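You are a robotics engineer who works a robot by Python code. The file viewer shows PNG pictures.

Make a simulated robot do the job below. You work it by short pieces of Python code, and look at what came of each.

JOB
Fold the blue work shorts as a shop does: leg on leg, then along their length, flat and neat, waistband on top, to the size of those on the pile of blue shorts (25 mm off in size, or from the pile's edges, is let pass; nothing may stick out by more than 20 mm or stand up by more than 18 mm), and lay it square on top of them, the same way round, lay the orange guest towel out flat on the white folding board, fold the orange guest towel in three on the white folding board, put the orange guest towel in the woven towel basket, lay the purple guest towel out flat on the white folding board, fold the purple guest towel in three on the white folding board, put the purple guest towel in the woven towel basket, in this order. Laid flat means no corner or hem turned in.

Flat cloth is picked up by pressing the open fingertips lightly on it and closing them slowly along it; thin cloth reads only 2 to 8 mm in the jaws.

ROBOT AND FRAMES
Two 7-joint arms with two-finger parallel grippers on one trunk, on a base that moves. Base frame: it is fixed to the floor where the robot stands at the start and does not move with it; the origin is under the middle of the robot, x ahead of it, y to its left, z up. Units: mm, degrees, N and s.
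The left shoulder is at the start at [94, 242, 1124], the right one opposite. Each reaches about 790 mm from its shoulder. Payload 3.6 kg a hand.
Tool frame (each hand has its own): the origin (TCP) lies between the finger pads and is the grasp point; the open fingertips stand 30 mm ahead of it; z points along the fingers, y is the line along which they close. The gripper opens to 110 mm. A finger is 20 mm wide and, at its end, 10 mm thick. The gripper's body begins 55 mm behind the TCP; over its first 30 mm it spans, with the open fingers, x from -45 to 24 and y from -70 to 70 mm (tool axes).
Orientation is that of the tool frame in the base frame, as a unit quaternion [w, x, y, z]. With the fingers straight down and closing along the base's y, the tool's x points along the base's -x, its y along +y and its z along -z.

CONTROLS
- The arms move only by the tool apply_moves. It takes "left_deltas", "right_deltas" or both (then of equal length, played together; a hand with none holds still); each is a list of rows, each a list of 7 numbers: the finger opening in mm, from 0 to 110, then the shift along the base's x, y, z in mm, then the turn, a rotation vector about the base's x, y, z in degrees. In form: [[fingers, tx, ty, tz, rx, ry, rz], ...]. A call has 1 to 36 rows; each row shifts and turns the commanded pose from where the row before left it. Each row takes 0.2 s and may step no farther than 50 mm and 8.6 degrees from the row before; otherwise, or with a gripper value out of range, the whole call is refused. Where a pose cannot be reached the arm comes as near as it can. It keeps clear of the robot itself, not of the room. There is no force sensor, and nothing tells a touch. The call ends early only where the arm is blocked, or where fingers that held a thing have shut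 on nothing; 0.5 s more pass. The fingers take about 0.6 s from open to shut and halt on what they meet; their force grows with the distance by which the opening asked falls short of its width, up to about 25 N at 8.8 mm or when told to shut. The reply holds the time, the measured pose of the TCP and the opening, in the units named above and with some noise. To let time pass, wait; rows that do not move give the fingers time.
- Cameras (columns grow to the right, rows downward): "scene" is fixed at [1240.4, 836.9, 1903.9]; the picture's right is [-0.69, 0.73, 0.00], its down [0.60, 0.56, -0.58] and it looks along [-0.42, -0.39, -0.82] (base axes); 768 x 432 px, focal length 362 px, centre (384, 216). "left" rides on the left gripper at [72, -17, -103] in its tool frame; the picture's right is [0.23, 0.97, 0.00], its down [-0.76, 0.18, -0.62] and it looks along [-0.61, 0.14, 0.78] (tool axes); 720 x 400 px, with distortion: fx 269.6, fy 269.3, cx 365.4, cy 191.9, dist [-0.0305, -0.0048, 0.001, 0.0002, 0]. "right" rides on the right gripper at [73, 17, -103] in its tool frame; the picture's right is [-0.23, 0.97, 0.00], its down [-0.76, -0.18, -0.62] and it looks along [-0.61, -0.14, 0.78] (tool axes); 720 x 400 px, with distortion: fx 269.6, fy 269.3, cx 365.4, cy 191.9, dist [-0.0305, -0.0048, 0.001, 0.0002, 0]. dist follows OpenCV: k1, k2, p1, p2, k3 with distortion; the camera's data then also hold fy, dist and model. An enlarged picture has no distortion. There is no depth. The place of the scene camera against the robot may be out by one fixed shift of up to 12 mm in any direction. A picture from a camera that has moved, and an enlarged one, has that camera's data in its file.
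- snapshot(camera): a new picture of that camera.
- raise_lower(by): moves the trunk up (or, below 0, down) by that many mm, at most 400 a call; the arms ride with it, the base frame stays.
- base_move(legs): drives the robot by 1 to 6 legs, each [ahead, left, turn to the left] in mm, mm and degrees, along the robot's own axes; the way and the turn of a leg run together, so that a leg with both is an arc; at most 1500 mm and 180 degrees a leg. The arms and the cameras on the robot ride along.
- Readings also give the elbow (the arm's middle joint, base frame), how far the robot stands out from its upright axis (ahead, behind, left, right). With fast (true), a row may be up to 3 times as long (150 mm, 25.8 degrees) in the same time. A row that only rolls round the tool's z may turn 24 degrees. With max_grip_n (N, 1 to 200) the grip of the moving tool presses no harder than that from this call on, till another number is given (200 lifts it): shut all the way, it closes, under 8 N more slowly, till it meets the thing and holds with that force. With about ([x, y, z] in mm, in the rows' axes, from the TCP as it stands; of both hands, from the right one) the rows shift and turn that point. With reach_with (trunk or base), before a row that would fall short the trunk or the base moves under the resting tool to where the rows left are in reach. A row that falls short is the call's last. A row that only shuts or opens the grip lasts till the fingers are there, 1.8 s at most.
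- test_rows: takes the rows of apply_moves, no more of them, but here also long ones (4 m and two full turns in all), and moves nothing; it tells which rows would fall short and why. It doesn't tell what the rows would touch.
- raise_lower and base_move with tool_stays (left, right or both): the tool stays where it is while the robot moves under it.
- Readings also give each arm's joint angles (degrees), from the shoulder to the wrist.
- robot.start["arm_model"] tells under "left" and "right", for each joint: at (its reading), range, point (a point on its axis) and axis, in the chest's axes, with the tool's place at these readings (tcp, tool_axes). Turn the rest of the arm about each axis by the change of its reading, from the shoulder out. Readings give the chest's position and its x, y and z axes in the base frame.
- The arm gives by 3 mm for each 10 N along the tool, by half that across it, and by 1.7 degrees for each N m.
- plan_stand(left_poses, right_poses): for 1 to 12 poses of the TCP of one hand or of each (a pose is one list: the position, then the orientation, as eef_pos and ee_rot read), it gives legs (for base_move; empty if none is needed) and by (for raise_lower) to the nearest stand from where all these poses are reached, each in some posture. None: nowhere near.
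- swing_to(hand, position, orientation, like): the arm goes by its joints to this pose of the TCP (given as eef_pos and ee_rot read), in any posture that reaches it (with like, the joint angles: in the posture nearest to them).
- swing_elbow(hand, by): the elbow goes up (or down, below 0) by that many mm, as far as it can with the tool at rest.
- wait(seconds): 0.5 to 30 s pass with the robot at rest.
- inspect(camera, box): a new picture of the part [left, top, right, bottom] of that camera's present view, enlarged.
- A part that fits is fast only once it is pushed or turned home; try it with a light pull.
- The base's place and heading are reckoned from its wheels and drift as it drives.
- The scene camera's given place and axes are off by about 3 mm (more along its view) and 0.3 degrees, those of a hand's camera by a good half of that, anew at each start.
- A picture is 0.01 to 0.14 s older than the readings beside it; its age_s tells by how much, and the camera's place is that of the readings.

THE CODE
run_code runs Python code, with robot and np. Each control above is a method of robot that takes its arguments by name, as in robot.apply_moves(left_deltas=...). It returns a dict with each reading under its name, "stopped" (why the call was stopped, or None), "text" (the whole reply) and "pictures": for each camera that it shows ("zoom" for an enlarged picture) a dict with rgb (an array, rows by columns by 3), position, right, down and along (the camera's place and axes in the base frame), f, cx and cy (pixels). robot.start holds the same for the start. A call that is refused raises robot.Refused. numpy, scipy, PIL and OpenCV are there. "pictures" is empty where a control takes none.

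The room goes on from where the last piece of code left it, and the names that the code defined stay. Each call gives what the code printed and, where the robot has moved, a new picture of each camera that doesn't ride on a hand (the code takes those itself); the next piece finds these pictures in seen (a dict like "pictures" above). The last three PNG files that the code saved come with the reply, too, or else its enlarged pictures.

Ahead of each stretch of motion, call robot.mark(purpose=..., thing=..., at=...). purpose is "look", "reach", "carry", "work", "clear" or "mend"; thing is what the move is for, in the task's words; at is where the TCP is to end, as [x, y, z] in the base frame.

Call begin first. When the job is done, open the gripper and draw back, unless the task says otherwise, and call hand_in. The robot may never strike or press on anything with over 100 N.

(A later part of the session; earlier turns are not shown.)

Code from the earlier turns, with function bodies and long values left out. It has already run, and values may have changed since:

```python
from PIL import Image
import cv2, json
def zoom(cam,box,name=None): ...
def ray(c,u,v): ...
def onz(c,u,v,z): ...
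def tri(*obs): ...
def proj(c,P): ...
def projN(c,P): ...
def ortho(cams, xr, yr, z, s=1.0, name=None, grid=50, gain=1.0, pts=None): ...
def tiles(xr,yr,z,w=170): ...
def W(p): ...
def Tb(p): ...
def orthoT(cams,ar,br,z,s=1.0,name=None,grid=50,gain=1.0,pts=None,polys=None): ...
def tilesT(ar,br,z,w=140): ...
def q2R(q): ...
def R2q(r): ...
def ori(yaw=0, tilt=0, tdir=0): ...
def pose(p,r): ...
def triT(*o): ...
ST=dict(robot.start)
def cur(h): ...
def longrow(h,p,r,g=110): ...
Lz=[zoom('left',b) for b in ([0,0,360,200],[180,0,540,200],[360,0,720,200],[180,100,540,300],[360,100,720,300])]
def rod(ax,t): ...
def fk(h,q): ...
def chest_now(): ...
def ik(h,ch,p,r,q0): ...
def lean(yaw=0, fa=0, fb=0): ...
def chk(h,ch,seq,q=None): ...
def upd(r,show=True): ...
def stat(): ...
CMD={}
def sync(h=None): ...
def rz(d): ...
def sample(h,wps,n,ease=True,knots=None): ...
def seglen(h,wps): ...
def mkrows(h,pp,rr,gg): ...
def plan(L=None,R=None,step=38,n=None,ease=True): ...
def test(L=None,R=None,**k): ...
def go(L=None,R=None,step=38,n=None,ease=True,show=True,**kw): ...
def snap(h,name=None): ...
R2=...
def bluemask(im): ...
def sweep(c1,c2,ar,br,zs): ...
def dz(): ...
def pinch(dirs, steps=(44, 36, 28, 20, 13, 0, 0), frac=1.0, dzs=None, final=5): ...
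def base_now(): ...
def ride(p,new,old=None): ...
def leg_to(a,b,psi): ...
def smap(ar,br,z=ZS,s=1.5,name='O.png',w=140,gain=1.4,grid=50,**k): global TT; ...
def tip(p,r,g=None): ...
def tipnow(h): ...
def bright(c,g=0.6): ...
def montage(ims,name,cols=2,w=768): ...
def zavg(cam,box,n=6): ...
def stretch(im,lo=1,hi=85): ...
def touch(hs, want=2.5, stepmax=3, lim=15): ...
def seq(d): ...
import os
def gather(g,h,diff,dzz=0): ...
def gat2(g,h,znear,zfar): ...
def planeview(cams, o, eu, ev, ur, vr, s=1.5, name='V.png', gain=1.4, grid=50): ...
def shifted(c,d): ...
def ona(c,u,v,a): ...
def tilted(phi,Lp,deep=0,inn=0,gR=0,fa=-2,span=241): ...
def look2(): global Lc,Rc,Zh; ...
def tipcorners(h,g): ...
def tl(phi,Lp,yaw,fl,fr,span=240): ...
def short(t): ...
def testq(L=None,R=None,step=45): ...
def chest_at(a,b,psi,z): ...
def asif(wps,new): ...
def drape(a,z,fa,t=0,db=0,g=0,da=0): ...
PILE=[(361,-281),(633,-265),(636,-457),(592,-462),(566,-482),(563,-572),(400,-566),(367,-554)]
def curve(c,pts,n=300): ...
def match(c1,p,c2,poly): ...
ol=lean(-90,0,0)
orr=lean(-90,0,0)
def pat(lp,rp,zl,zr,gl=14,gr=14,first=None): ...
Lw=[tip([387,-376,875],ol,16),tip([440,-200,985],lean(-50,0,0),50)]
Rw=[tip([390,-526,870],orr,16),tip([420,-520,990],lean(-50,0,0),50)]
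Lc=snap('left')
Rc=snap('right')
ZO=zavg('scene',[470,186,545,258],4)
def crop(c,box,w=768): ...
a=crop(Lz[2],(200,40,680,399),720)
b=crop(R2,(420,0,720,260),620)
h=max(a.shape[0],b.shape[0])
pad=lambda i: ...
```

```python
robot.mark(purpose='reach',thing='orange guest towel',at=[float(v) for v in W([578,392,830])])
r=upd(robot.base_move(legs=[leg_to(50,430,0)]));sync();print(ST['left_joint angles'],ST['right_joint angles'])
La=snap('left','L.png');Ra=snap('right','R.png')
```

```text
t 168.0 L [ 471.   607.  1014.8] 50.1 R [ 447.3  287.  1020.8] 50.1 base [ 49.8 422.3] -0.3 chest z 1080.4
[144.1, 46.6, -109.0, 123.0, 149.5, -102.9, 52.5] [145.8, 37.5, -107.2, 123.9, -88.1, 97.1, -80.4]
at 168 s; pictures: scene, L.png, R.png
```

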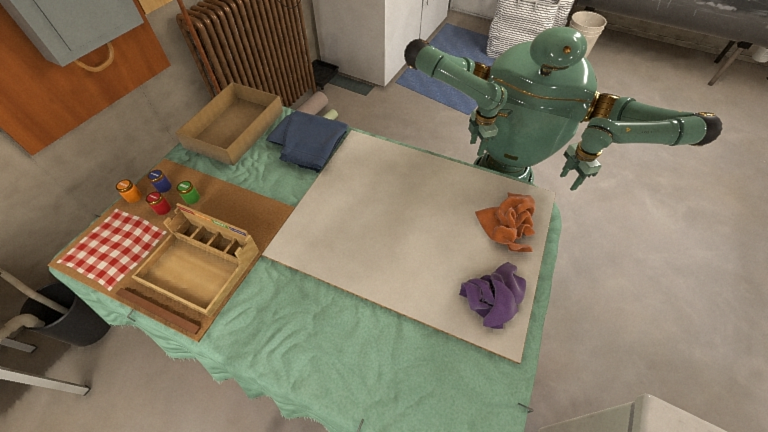

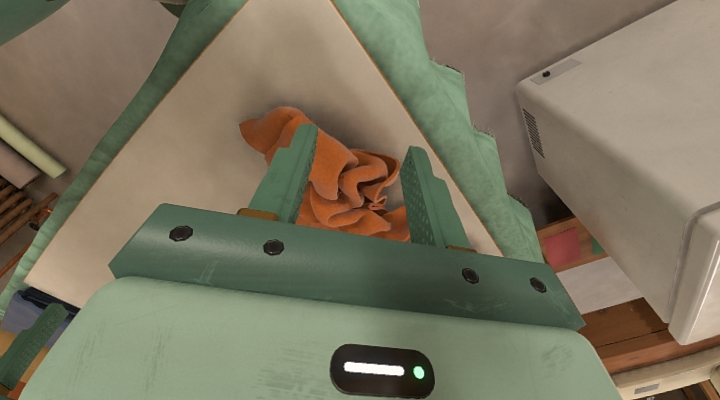

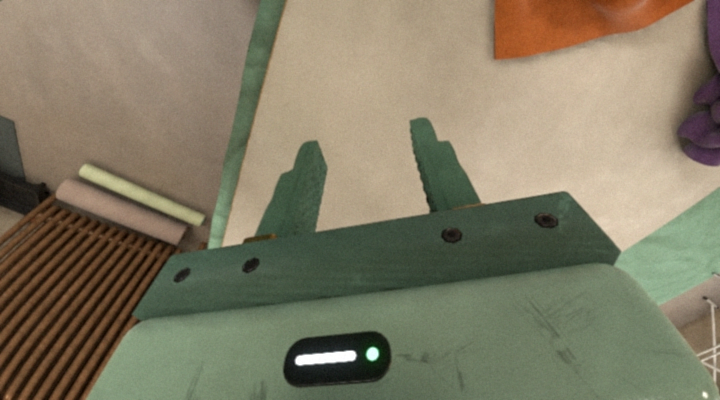

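```python
BOARD=[(355,-266),(355,634),(1052,634),(1052,-266),(355,-266)]
orthoT([La],(300,760),(200,720),806,1.4,'o1.png',gain=1.2,polys=[BOARD]);orthoT([Ra],(300,760),(0,520),800,1.4,'o2.png',gain=1.2,polys=[BOARD])
Image.fromarray(np.hstack([np.array(Image.open('o1.png')),np.array(Image.open('o2.png'))])).save('M.png');os.remove('o1.png');os.remove('o2.png')
def two(a,z,fa,c=180,hw=135,g=0): return tip([a,c+hw,z],lean(-90,fa,0),g),tip([a,c-hw,z],lean(-90,fa,0),g)
for new in [(60,180,0,1280),(60,180,0,1200),(20,180,0,1200)]:
    ds=[two(700,1320,45),two(850,1320,65),two(640,1060,30),two(500,930,20),two(385,815,15)]
    print(new,testq(asif([d[0] for d in ds],new),asif([d[1] for d in ds],new),30))
```

```text
(60, 180, 0, 1280) 36 every row is in reach
(60, 180, 0, 1200) 36 every row is in reach
(20, 180, 0, 1200) 36 left hand would fall short: row 15, 16, 17, 18 (row 15: the arm is stretched; short by 16.0 mm and 2.0 degrees | right hand would fall short: row 15, 16, 17, 18 (row 15: the arm is stretched; short by 16.0 mm and 2.0 degree
at 168 s; pictures: scene, M.png
```

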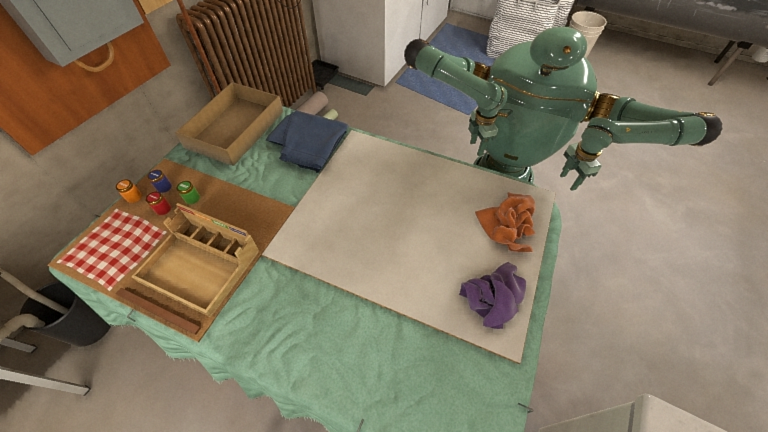

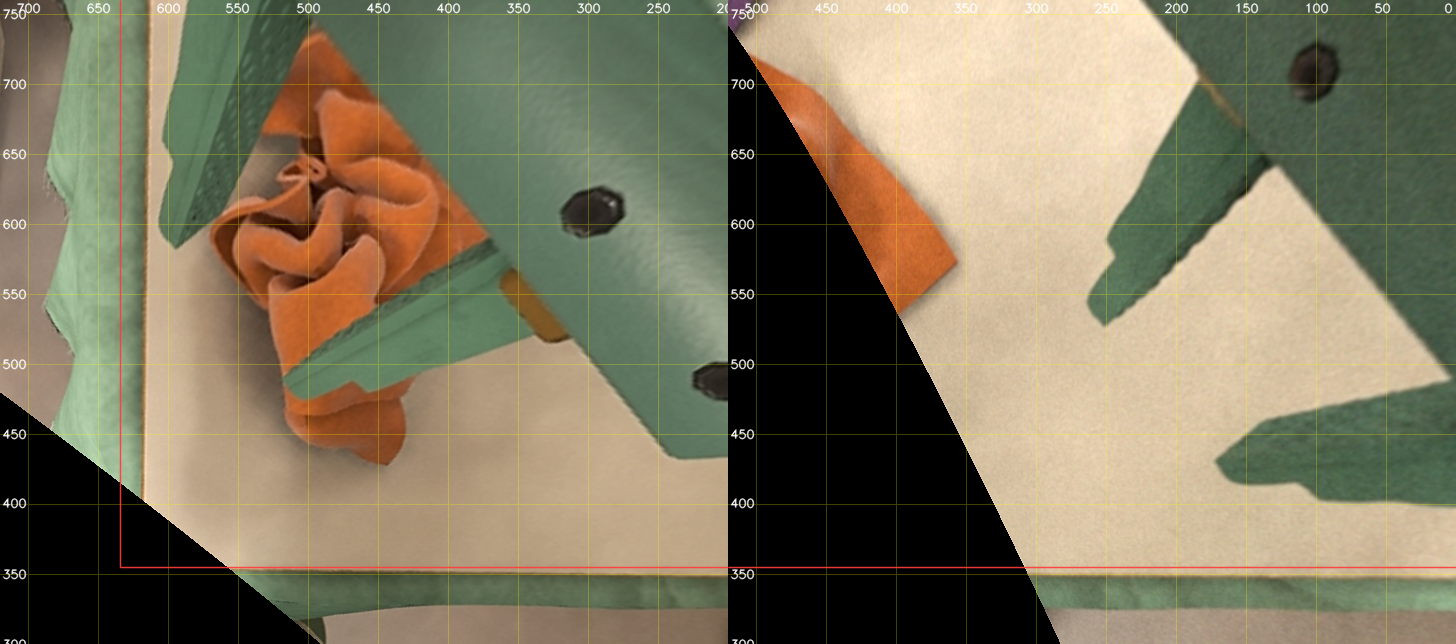

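```python
o=lean(-90,0,0)
Lw=[([560,600,1000],lean(-70,0,0),50),([655,580,925],o,50)];Rw=[([510,330,970],lean(-70,0,0),64),([573,378,885],o,76)]
if test(Lw,Rw):
    go(Lw,Rw)
    Lc=snap('left');Rc=snap('right');ZL=zoom('left',[200,0,560,200])
    montage([bright(Lc,.9),bright(Rc,.9),bright(ZL,.9),bright(zoom('scene',[470,200,560,270]),.9)],'M.png')
```

```text
7 rows: every row is in reach
t 170.2 L [655.5 579.9 924.3] 50.1 R [573.5 377.7 883.8] 76.4 base [ 49.8 422.2] -0.3 chest z 1080.3
at 170 s; pictures: scene, M.png
```

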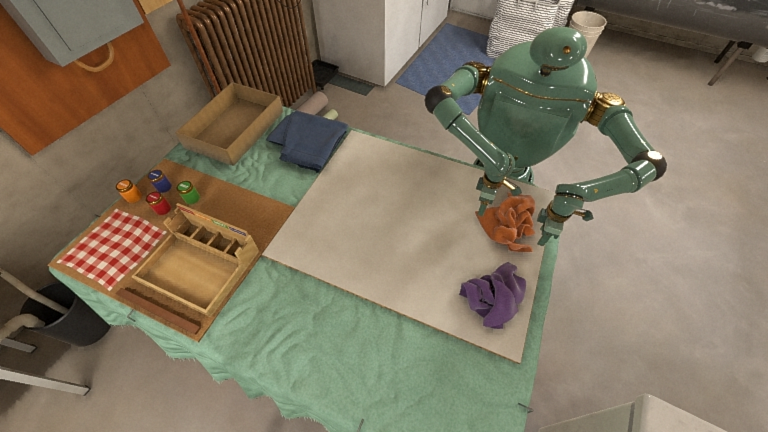

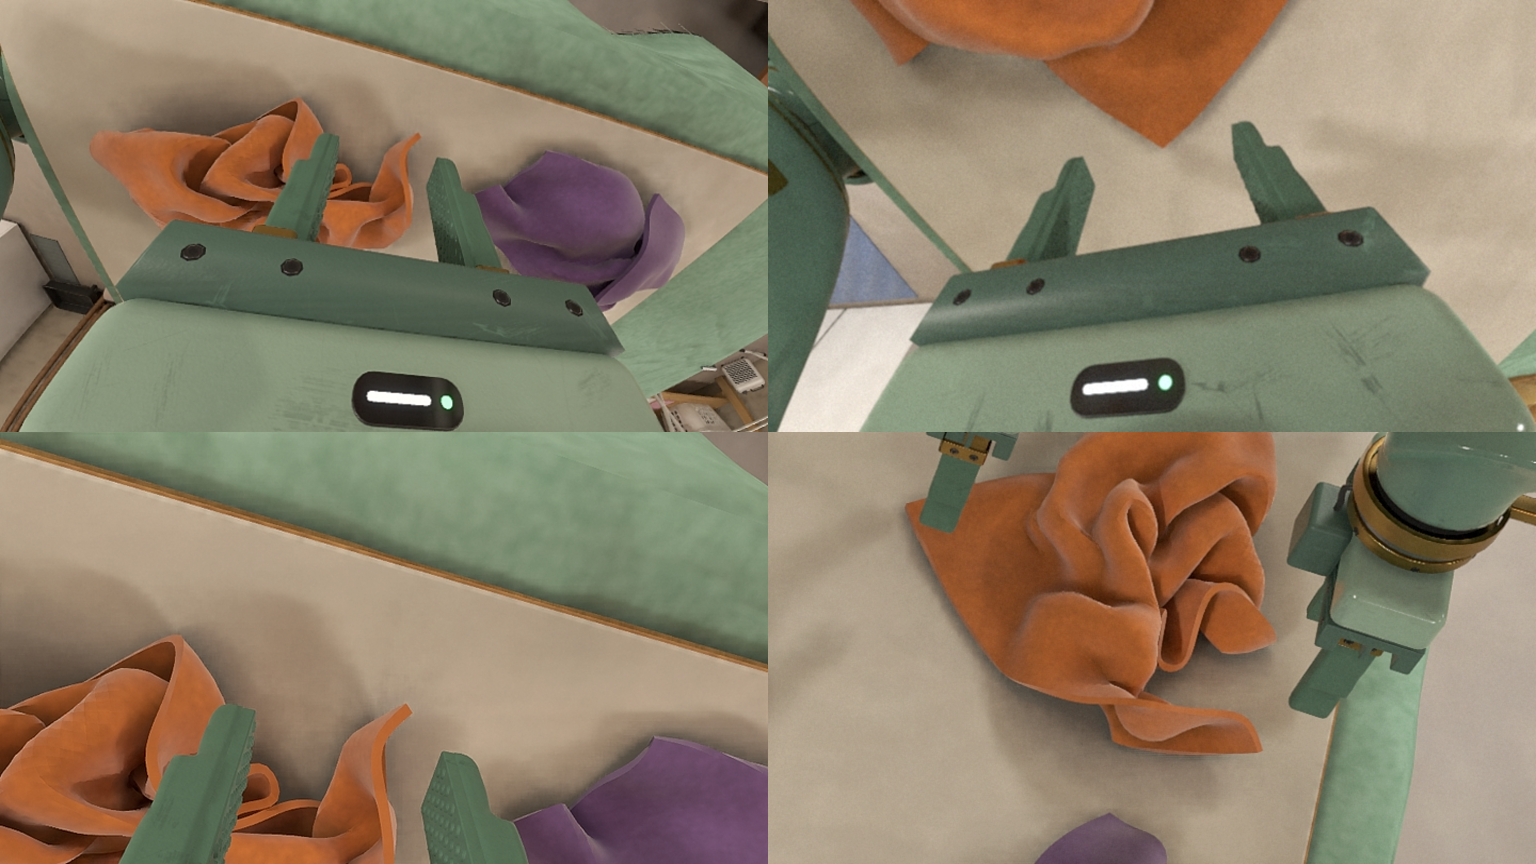

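```python
ZOs=shifted(ZO,[-3,-18,15]);k=720/768
print('C',triT((ZOs,1069/2,788/2),(ZL,408*k,275*k)))
edgeL=np.array([(408,275),(385,295),(372,325),(372,350),(385,385),(388,430)])*k
for p in[(1055,750),(1030,718),(950,712),(850,697)]: print(p,match(ZOs,np.array(p)/2,ZL,edgeL))
lowL=np.array([(400,278),(360,295),(335,335),(315,370),(310,400)])*k
for p in[(1000,792),(900,788),(790,772)]: print('low',p,match(ZOs,np.array(p)/2,ZL,lowL))
print('A',triT((Ra,496,58),(Rc,(1163-768)*k,147*k)))
```

```text
C (array([679.2, 574.2, 838.6]), [2.1, 2.1])
(1055, 750) (array([673.5, 568.8, 843.8]), [0.0, 0.0])
(1030, 718) (array([669.4, 559.3, 848.8]), [0.0, 0.0])
(950, 712) (array([674.7, 538.5, 846.3]), [0.0, 0.0])
(850, 697) (array([686.9, 510.4, 853.7]), [0.3, 0.3])
low (1000, 792) (array([677.4, 561.4, 820.8]), [0.0, 0.0])
low (900, 788) (array([669.3, 539. , 793.9]), [0.0, 0.0])
low (790, 772) (array([665.4, 510.4, 776.6]), [0.2, 0.2])
A (array([572.8, 357.8, 803.5]), [0.0, 0.0])
at 170 s; pictures: none, as the robot has not moved
```

```python
go([tip([668,553,870],o,44),tip([668,553,817],o,44)],[tip([574,380,825],o,76),tip([574,380,800.5],o,76)],step=20);print(dz())
touch(['right'],want=1.5,stepmax=2,lim=8)
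pl=CMD['left'][0].copy();pr=CMD['right'][0].copy()
seq({'left':[(pl+[0,0,0.01*i],None,g) for i,g in enumerate((44,44,40,34,28,21,14,0,0))],'right':[(pr+[0,0,0.01*i],None,g) for i,g in enumerate((66,56,46,38,30,22,14,0,0))]});print(dz())
montage([bright(snap('left'),.9),bright(snap('right'),.9),bright(zoom('scene',[465,190,560,270]),.9)],'M.png')
```

```text
t 171.5 L [668.1 552.1 846.7] 44.2 R [574.  379.8 832.9] 76.4 base [ 49.8 422.2] -0.3 chest z 1080.6
{'l': [0.1, -0.9, -0.3], 'r': [0.0, -0.2, 2.4]}
t 171.5 L [668.1 552.1 846.7] 44.2 R [574.  379.8 832.9] 76.4 base [ 49.8 422.2] -0.3 chest z 1080.6
t 180.0 L [668.  552.  847.3] 3.1 R [574.9 379.7 833.7] 5.9 base [ 49.8 422.2] -0.3 chest z 1080.4
{'l': [-0.0, -1.0, 0.2], 'r': [0.9, -0.3, 3.1]}
at 180 s; pictures: scene, M.png
```

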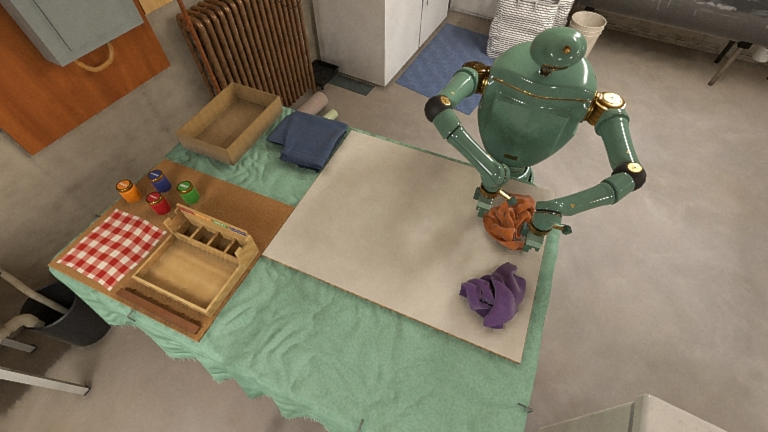

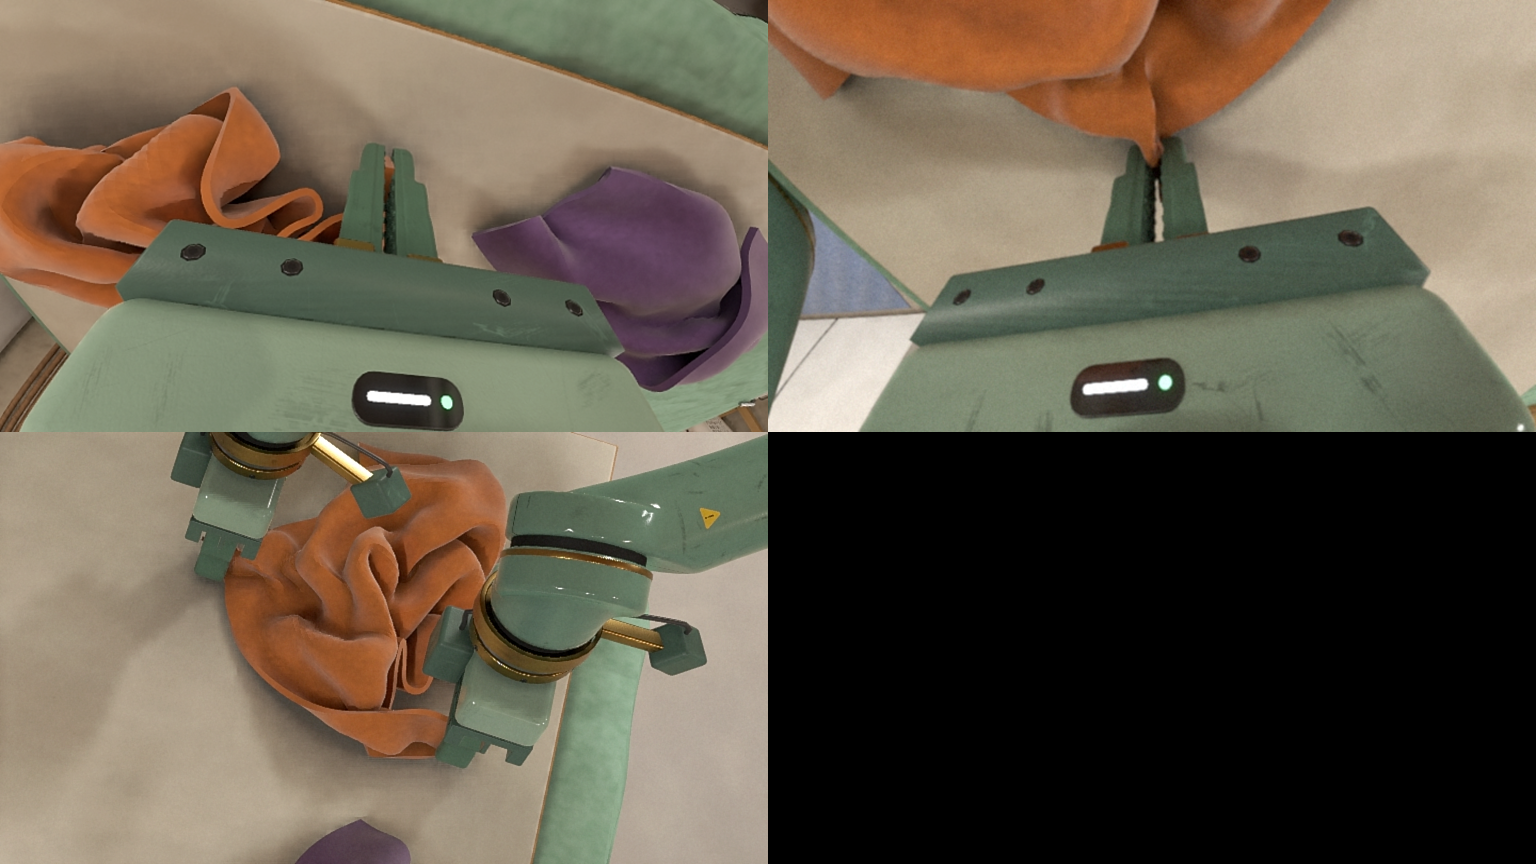

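```python
robot.mark(purpose='work',thing='orange guest towel',at=[float(v) for v in W([390,45,845])])
Lw=[tip([650,555,900],lean(-90,4,0),0),tip([600,548,1030],lean(-90,18,0),0),tip([600,540,1170],lean(-90,35,0),0)]
Rw=[tip([580,365,890],lean(-90,4,0),0),tip([595,325,1025],lean(-90,18,0),0),tip([600,305,1165],lean(-90,35,0),0)]
if test(Lw,Rw,step=30):
    go(Lw,Rw,step=30)
    r=upd(robot.raise_lower(by=170));sync()
    Zh=zoom('scene',[430,60,630,260],'Z.png')
    montage([bright(snap('left'),.9),bright(snap('right'),.9)],'M.png')
```

```text
13 rows: every row is in reach
t 183.2 L [ 583.3  539.5 1194.5] 3.1 R [ 583.   304.6 1188.4] 5.9 base [ 49.8 422.2] -0.3 chest z 1080.7
t 186.2 L [ 584.3  539.1 1363.2] 3.1 R [ 583.6  304.1 1357.9] 5.9 base [ 49.8 422.2] -0.3 chest z 1251.2
at 188 s; pictures: scene, Z.png, M.png
```

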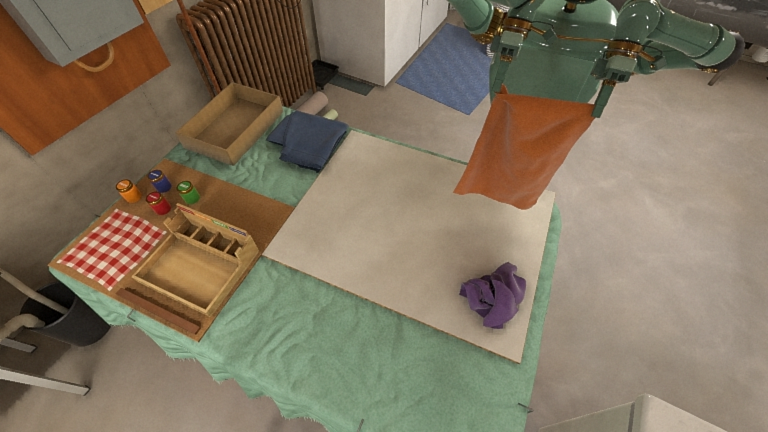

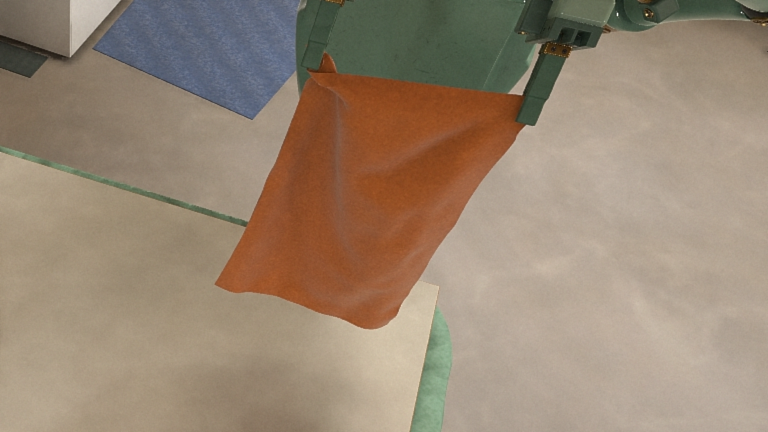

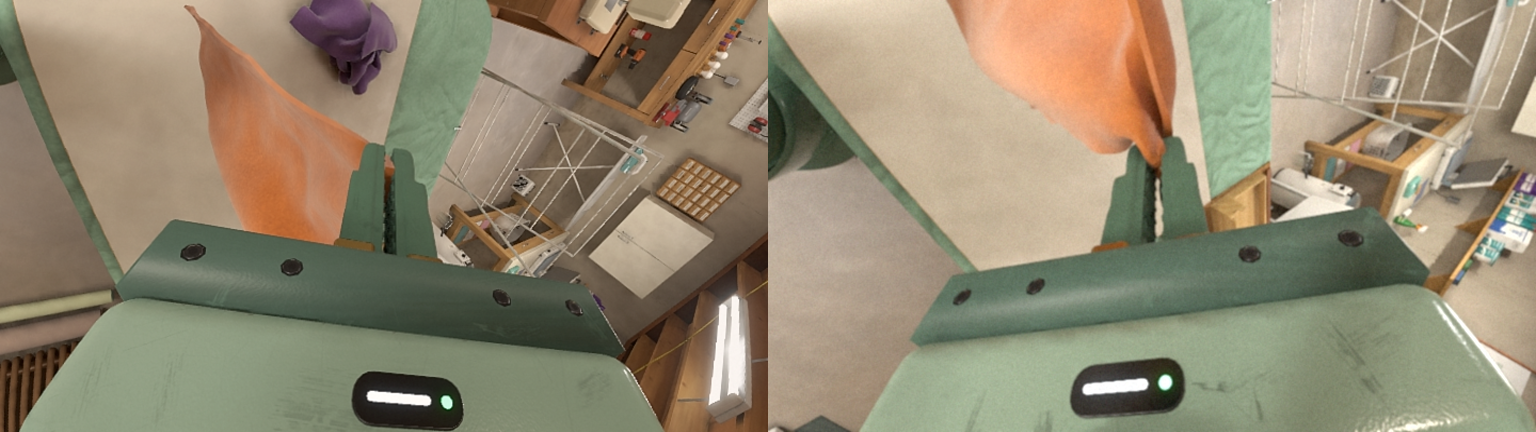

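```python
Zh=zoom('scene',[440,70,620,225])
planeview([shifted(Zh,[-4,-15,13])],[600,0,0],[0,1,0],[0,0,1],(200,650),(780,1420),s=1.4,gain=1.1)
ZL=zoom('left',[140,0,400,230],'L.png');print(tipnow('left'),tipnow('right'))
```

```text
[ 601.6  539.1 1338.7] [ 600.7  304.2 1333.3]
at 190 s; pictures: V.png, L.png
```

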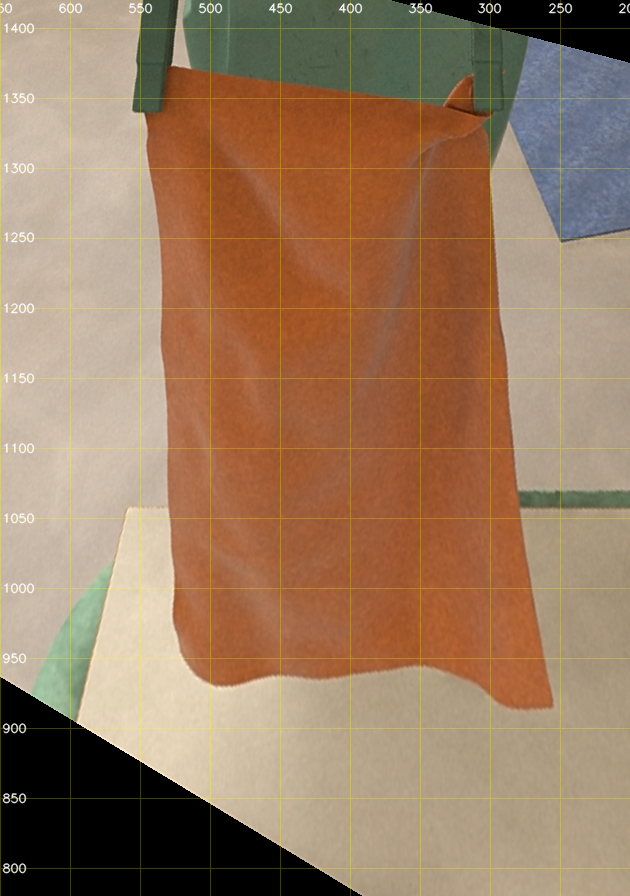

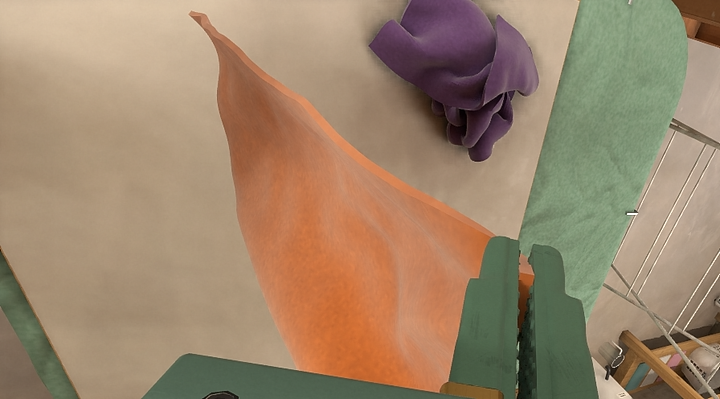

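```python
r=upd(robot.base_move(legs=[leg_to(64,165,0)]));sync()
cb=170
def tw(a,z,fa,t=0,g=0,hw=118,ex=28):
    t=np.radians(t)
    return tip([a,cb+hw,z],lean(-90,fa,0),g),tip([a-ex*np.sin(t),cb-hw,z-4+ex*np.cos(t)],lean(-90,fa,0),g)
d1=[tw(760,1300,52),tw(858,1240,62),tw(850,1208,60),tw(800,1185,54,10),tw(640,1045,32,30),tw(480,892,20,55),tw(440,850,18,70)]
test([d[0] for d in d1+[tw(413,822,18,90),tw(355,835,12,90,30)]],[d[1] for d in d1+[tw(413,822,18,90),tw(355,835,12,90,30)]],step=24)
```

```text
t 192.3 L [ 596.5  282.5 1364.4] 3.1 R [ 597.2   47.6 1359. ] 5.9 base [ 60.6 161.5] -0.1 chest z 1251.2
40 rows: every row is in reach
at 193 s; pictures: scene
```

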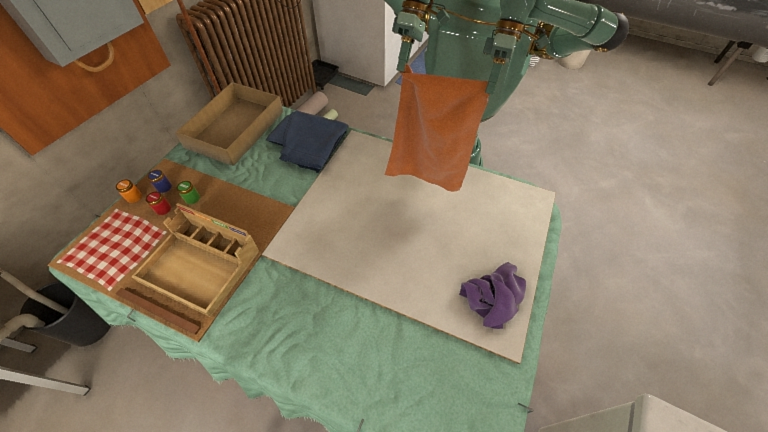

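```python
cb=165
d1=[tw(760,1300,52),tw(858,1240,62),tw(850,1208,60),tw(800,1185,54,10),tw(640,1045,32,30),tw(480,892,20,55),tw(440,850,18,70)]
go([d[0] for d in d1[:2]],[d[1] for d in d1[:2]],step=22)
go([d[0] for d in d1[2:]],[d[1] for d in d1[2:]],step=24)
smap((330,950),(-50,450),z=796,s=1.4,gain=1.1,w=160);montage([bright(snap('left'),.9),bright(snap('right'),.9)],'M.png')
```

```text
t 198.6 L [ 831.2  281.6 1253.6] 3.1 R [ 831.6   46.8 1278. ] 5.6 base [ 60.6 161.5] -0.1 chest z 1251.2
t 204.3 L [430.2 282.6 878.4] 3.1 R [403.6  47.1 884.1] 5.6 base [ 60.6 161.5] -0.1 chest z 1251.3
at 205 s; pictures: scene, O.png, M.png
```

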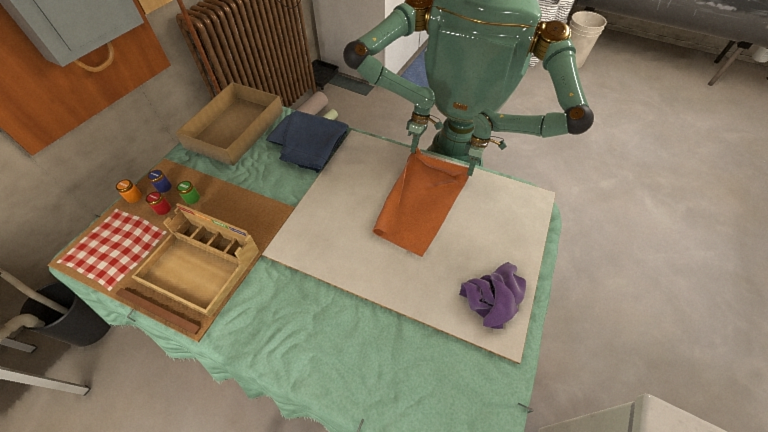

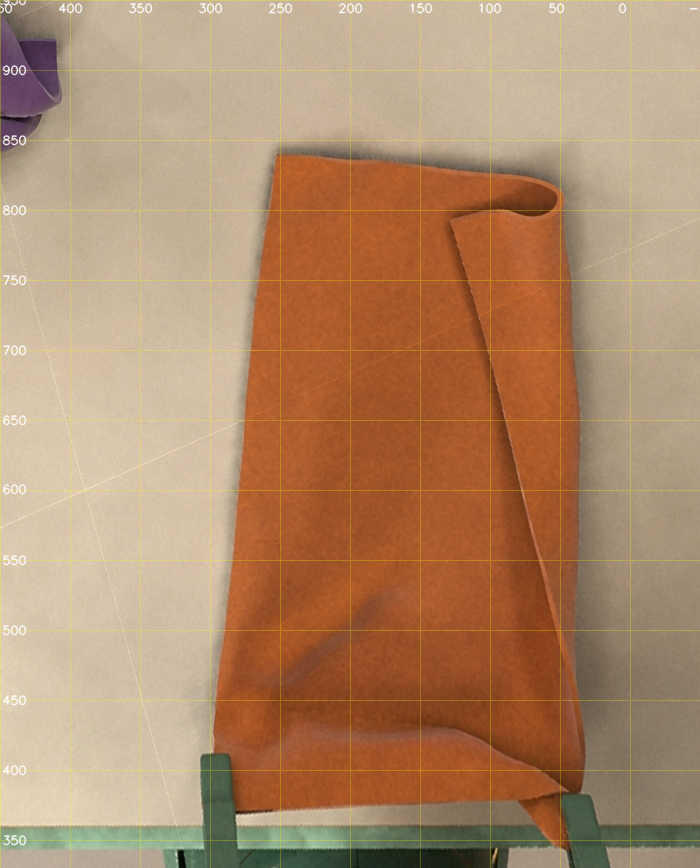

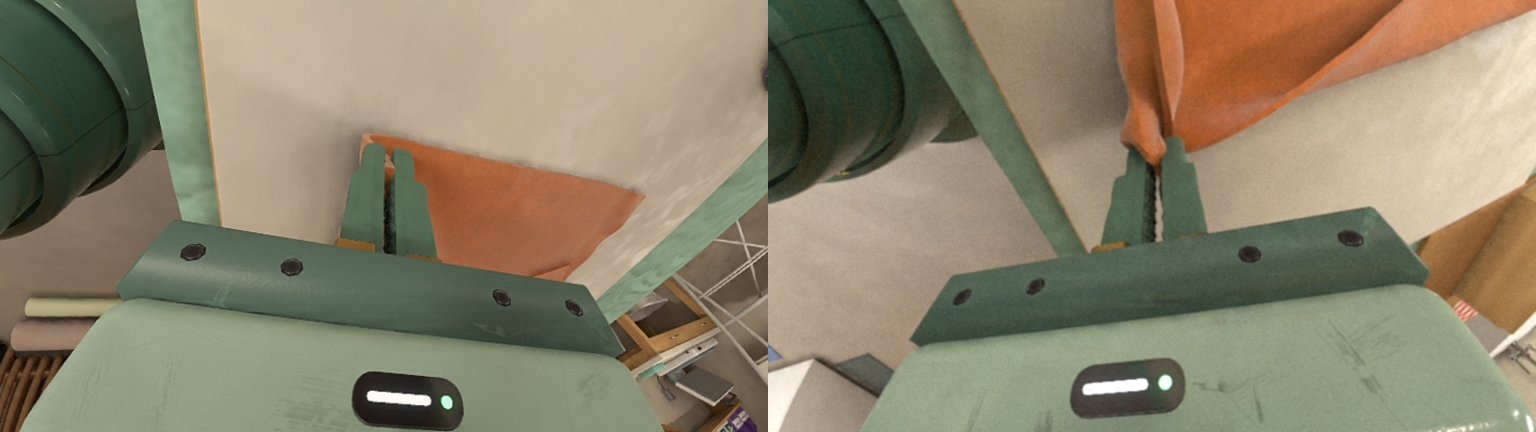

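```python
d1=[tw(420,830,22,80),tw(408,817,25,90)]
d2=[tw(406,821,25,90,16),tw(405,823,25,90,26)]
d3=[tw(375,823,20,90,26),tw(352,835,14,90,28),tw(365,900,8,90,30)]
if test([d[0] for d in d1+d2+d3],[d[1] for d in d1+d2+d3],step=15):
    go([d[0] for d in d1],[d[1] for d in d1],step=15);print(dz())
    robot.mark(purpose='clear',thing='orange guest towel',at=[float(v) for v in W([335,47,925])])
    seq({'left':[d[0] for d in d2],'right':[d[1] for d in d2]})
    go([d[0] for d in d3],[d[1] for d in d3],step=18)
smap((330,950),(-50,450),z=796,s=1.4,gain=1.1,w=160);montage([bright(snap('left'),.9),bright(snap('right'),.9)],'M.png');zoom('scene',[360,140,490,265],'Z.png');
```

```text
14 rows: right hand would fall short: row 3, 4, 5 (row 3: joint 3, 5 at its end (1 is at the shoulder); short by 7.0 mm and 1.0 degrees; another posture of the arm reaches the last pose; with reach_with the robot looks for a place from which the rows are in reach)
at 205 s; pictures: scene, O.png, M.png, Z.png
```

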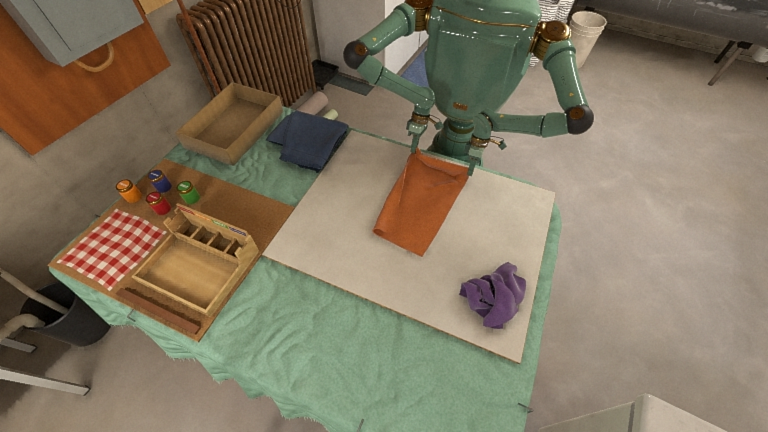

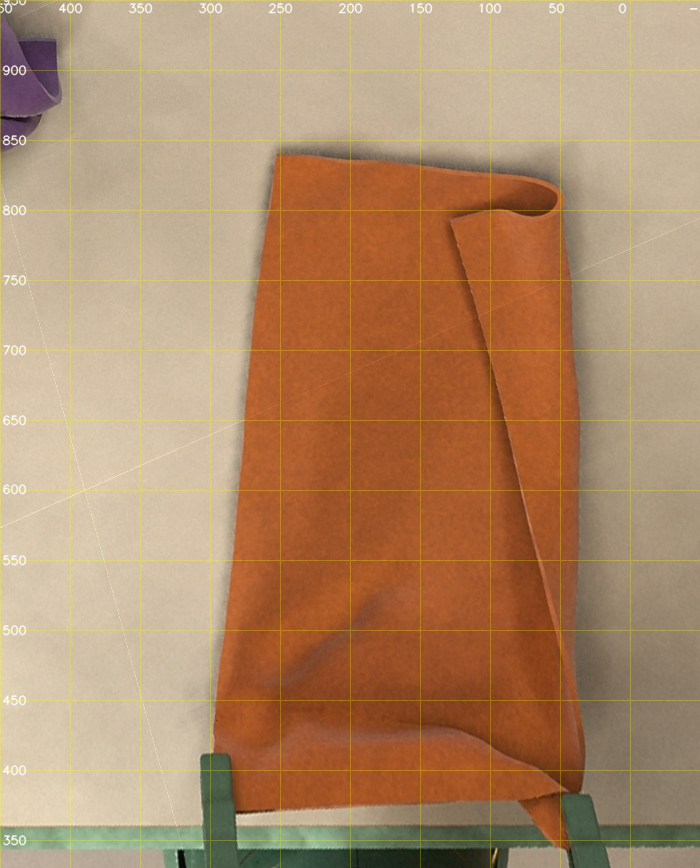

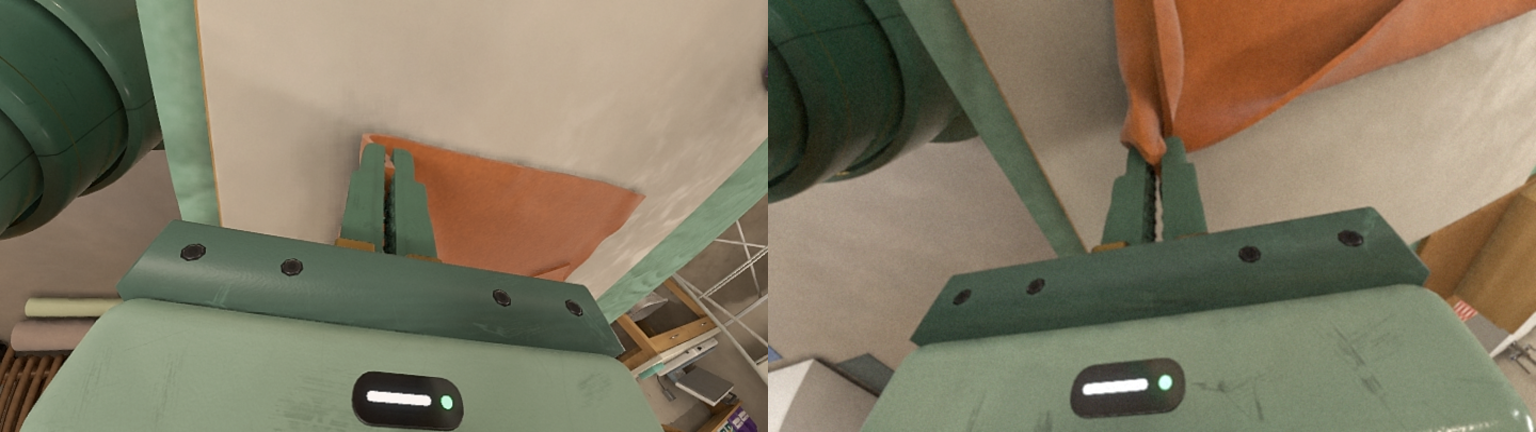

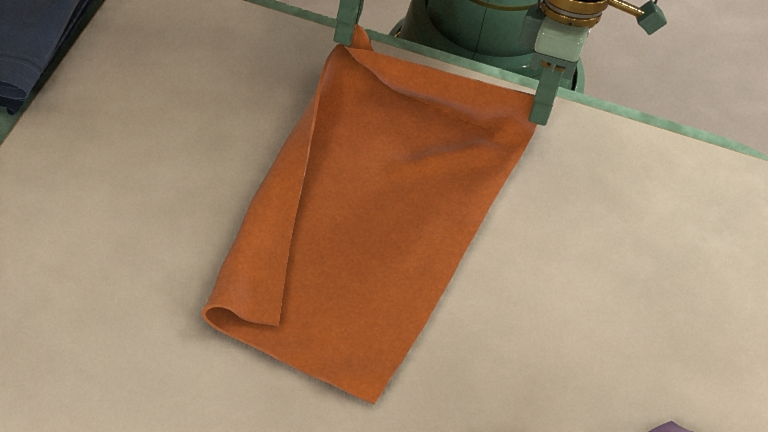

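```python
d1=[tw(420,830,17,80),tw(408,816,16,90)]
d2=[tw(406,819,16,90,16),tw(405,821,16,90,26)]
d3=[tw(378,821,12,90,26),tw(355,832,8,90,28),tw(368,900,4,90,30)]
if test([d[0] for d in d1+d2+d3],[d[1] for d in d1+d2+d3],step=15):
    go([d[0] for d in d1],[d[1] for d in d1],step=15);print(dz())
    robot.mark(purpose='clear',thing='orange guest towel',at=[float(v) for v in W([338,47,925])])
    seq({'left':[d[0] for d in d2],'right':[d[1] for d in d2]})
    go([d[0] for d in d3],[d[1] for d in d3],step=18)
    smap((330,950),(-50,450),z=796,s=1.4,gain=1.1,w=160);montage([bright(snap('left'),.9),bright(snap('right'),.9)],'M.png');zoom('scene',[360,140,490,265],'Z.png');
```

```text
12 rows: every row is in reach
t 206.0 L [399.1 282.8 844.4] 2.8 R [372.1  47.6 842.9] 5.9 base [ 60.6 161.5] -0.1 chest z 1251.3
{'l': [-0.6, -0.2, -0.4], 'r': [0.4, 0.6, 2.1]}
t 207.1 L [396.1 282.9 849.6] 25.5 R [368.3  46.8 845.7] 26.3 base [ 60.6 161.5] -0.1 chest z 1251.1
t 209.0 L [365.1 282.8 930.2] 28.6 R [337.1  46.  926.6] 29.4 base [ 60.6 161.5] -0.1 chest z 1251.0
at 209 s; pictures: scene, O.png, M.png, Z.png
```

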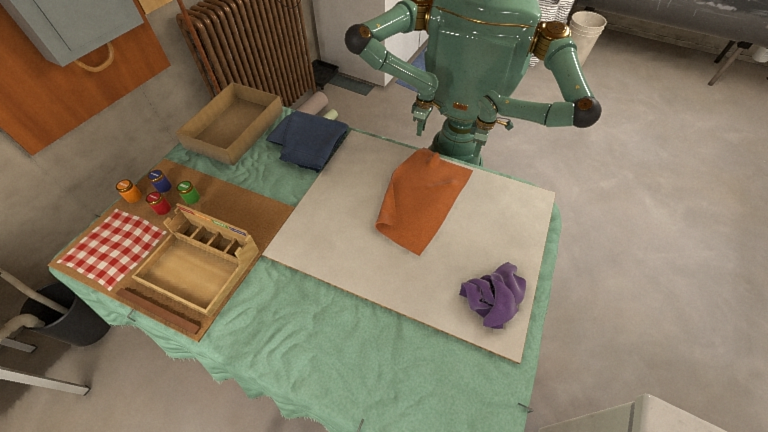

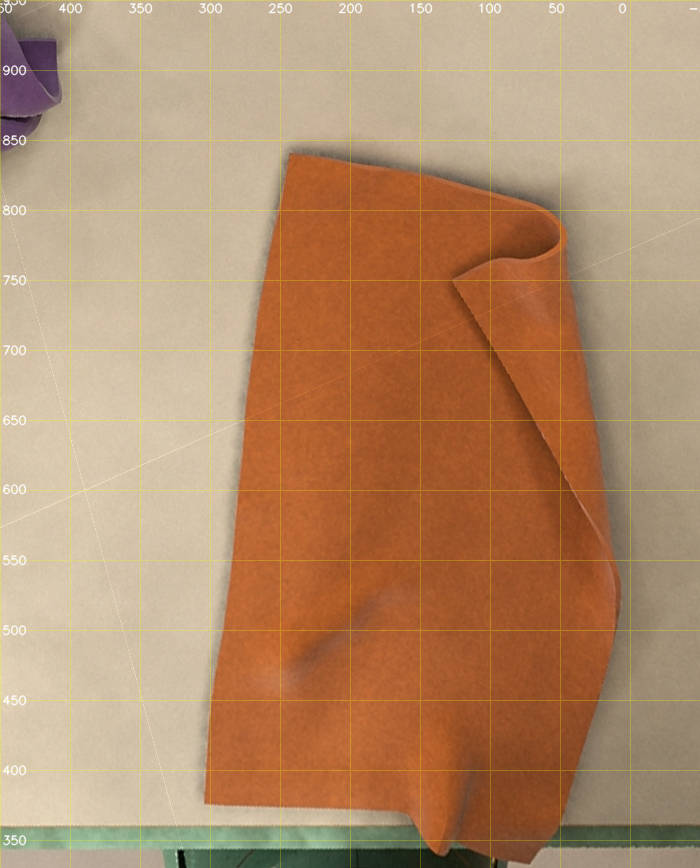

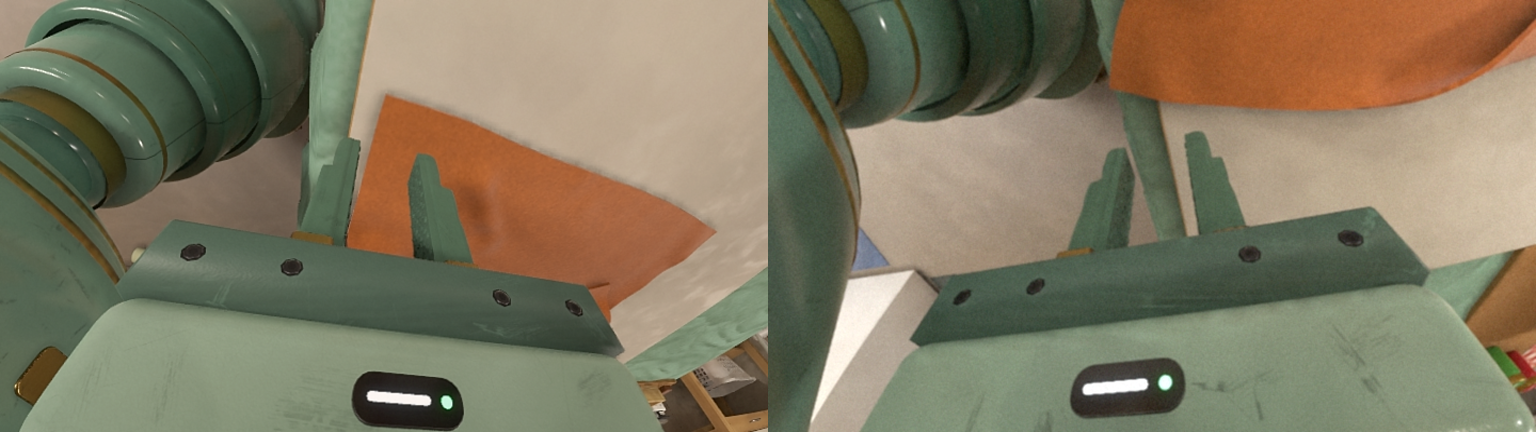

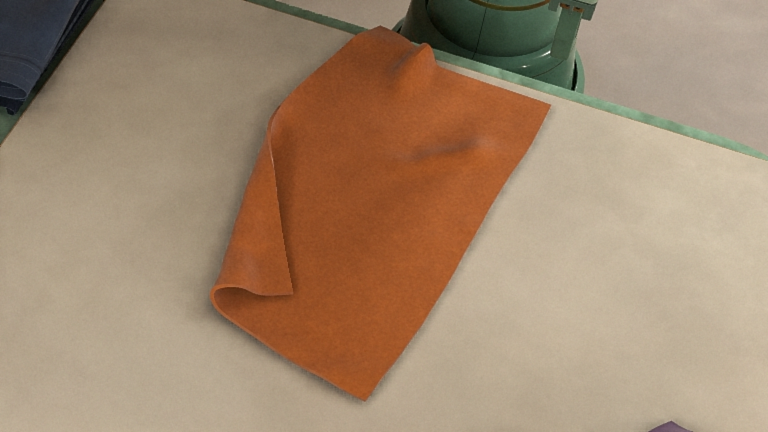

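```python
robot.mark(purpose='mend',thing='orange guest towel',at=[float(v) for v in W([760,-40,840])])
orr=lean(0,16,0)
Lw=[([400,330,1050],lean(-60,4,0),40),([470,420,1170],lean(-20,5,0),50)];Rw=[([430,60,1030],lean(-60,8,0),24),([640,130,1130],lean(-10,20,0),14)]
if test(Lw,Rw):
    go(Lw,Rw);r=upd(robot.raise_lower(by=-205));sync()
    Rw=[tip([715,146,850],orr,12),tip([718,142,815],orr,12),tip([735,60,814],orr,12),tip([758,-28,814],orr,12)]
    if test(None,Rw,step=20):
        go(None,Rw[:2],step=25);print(dz());go(None,Rw[2:],step=20);print(dz())
        smap((300,950),(-150,400),z=796,s=1.4,gain=1.1,w=160);snap('right','R.png')
```

```text
13 rows: every row is in reach
t 212.2 L [ 469.7  419.5 1169.8] 48.4 R [ 639.6  129.3 1129.9] 15.4 base [ 60.6 161.5] -0.1 chest z 1252.1
t 215.3 L [469.3 419.5 965.6] 48.4 R [639.1 129.5 925.7] 15.4 base [ 60.5 161.5] -0.1 chest z 1046.3
15 rows: every row is in reach
t 216.8 L [469.8 419.2 965.6] 48.4 R [710.5 142.4 843.3] 12.3 base [ 60.6 161.5] -0.1 chest z 1046.2
{'l': [0.5, -0.3, 0.0], 'r': [0.8, 0.4, -0.5]}
t 219.2 L [470.  419.2 965.2] 48.4 R [750.5 -28.7 842.5] 12.3 base [ 60.6 161.5] -0.1 chest z 1046.1
{'l': [0.7, -0.4, -0.4], 'r': [0.7, -0.7, -0.3]}
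at 219 s; pictures: scene, O.png, R.png
```

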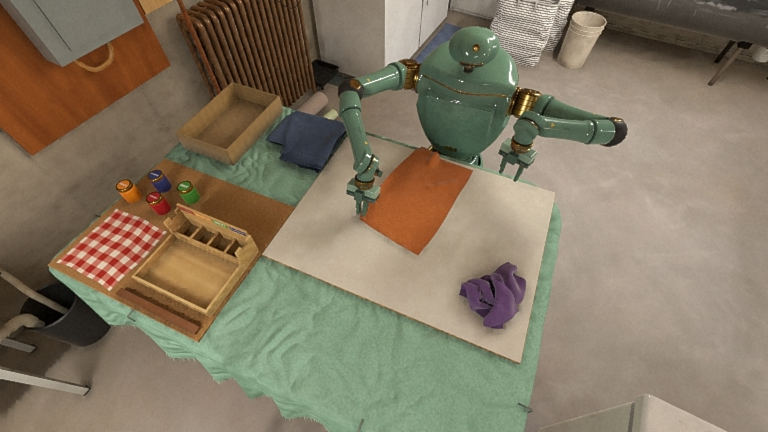

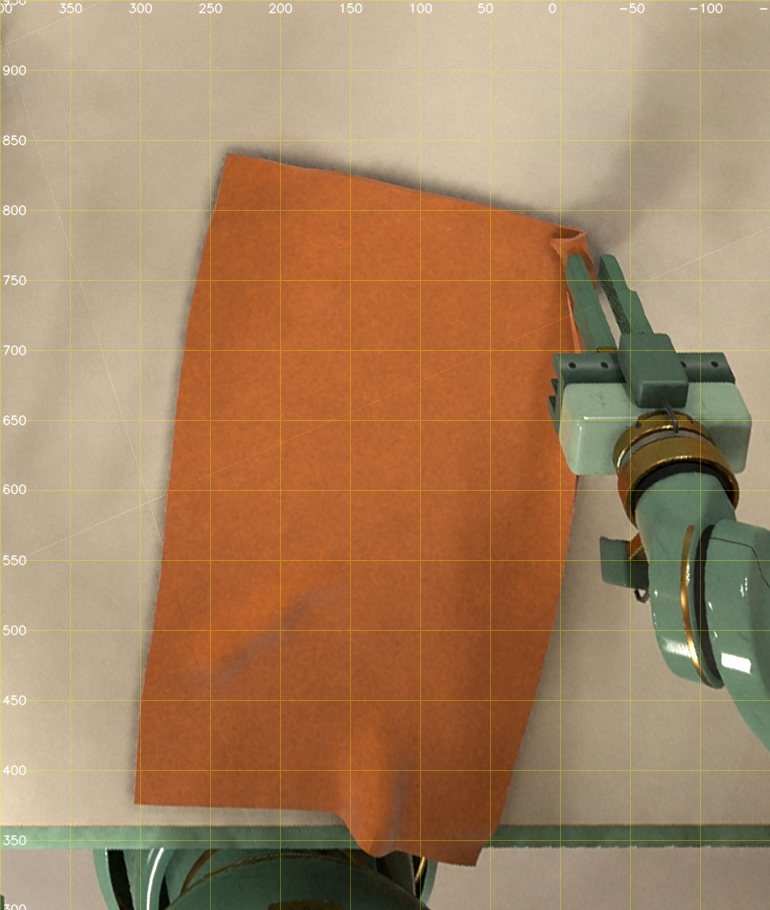

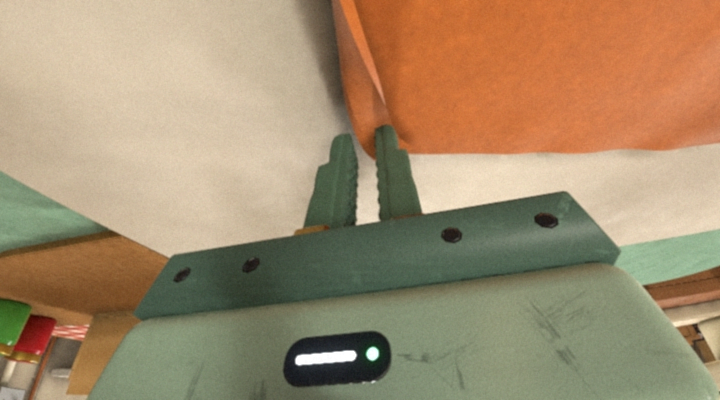

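```python
go(None,[tip([768,-78,813],orr,12)],step=14,show=False)
ol=lean(0,22,0)
Lw=[tip([700,300,930],lean(-5,18,0),24),tip([818,212,850],ol,12)];Rw=[tip([768,-76,845],orr,12),tip([765,-40,850],lean(0,22,0),12)]
if test(Lw,Rw): go(Lw,Rw,step=32)
Lc=snap('left');Rc=snap('right')
orthoT([Lc],(680,900),(80,330),811,2.4,'o1.png',grid=20);orthoT([Rc],(680,900),(-130,120),807,2.4,'o2.png',grid=20)
Image.fromarray(np.hstack([np.array(Image.open('o1.png')),np.array(Image.open('o2.png'))])).save('M.png');os.remove('o1.png');os.remove('o2.png')
```

```text
12 rows: every row is in reach
t 223.7 L [807.  211.7 876.8] 12.6 R [754.7 -39.1 877.1] 12.3 base [ 60.6 161.5] -0.1 chest z 1046.2
at 224 s; pictures: scene, M.png
```

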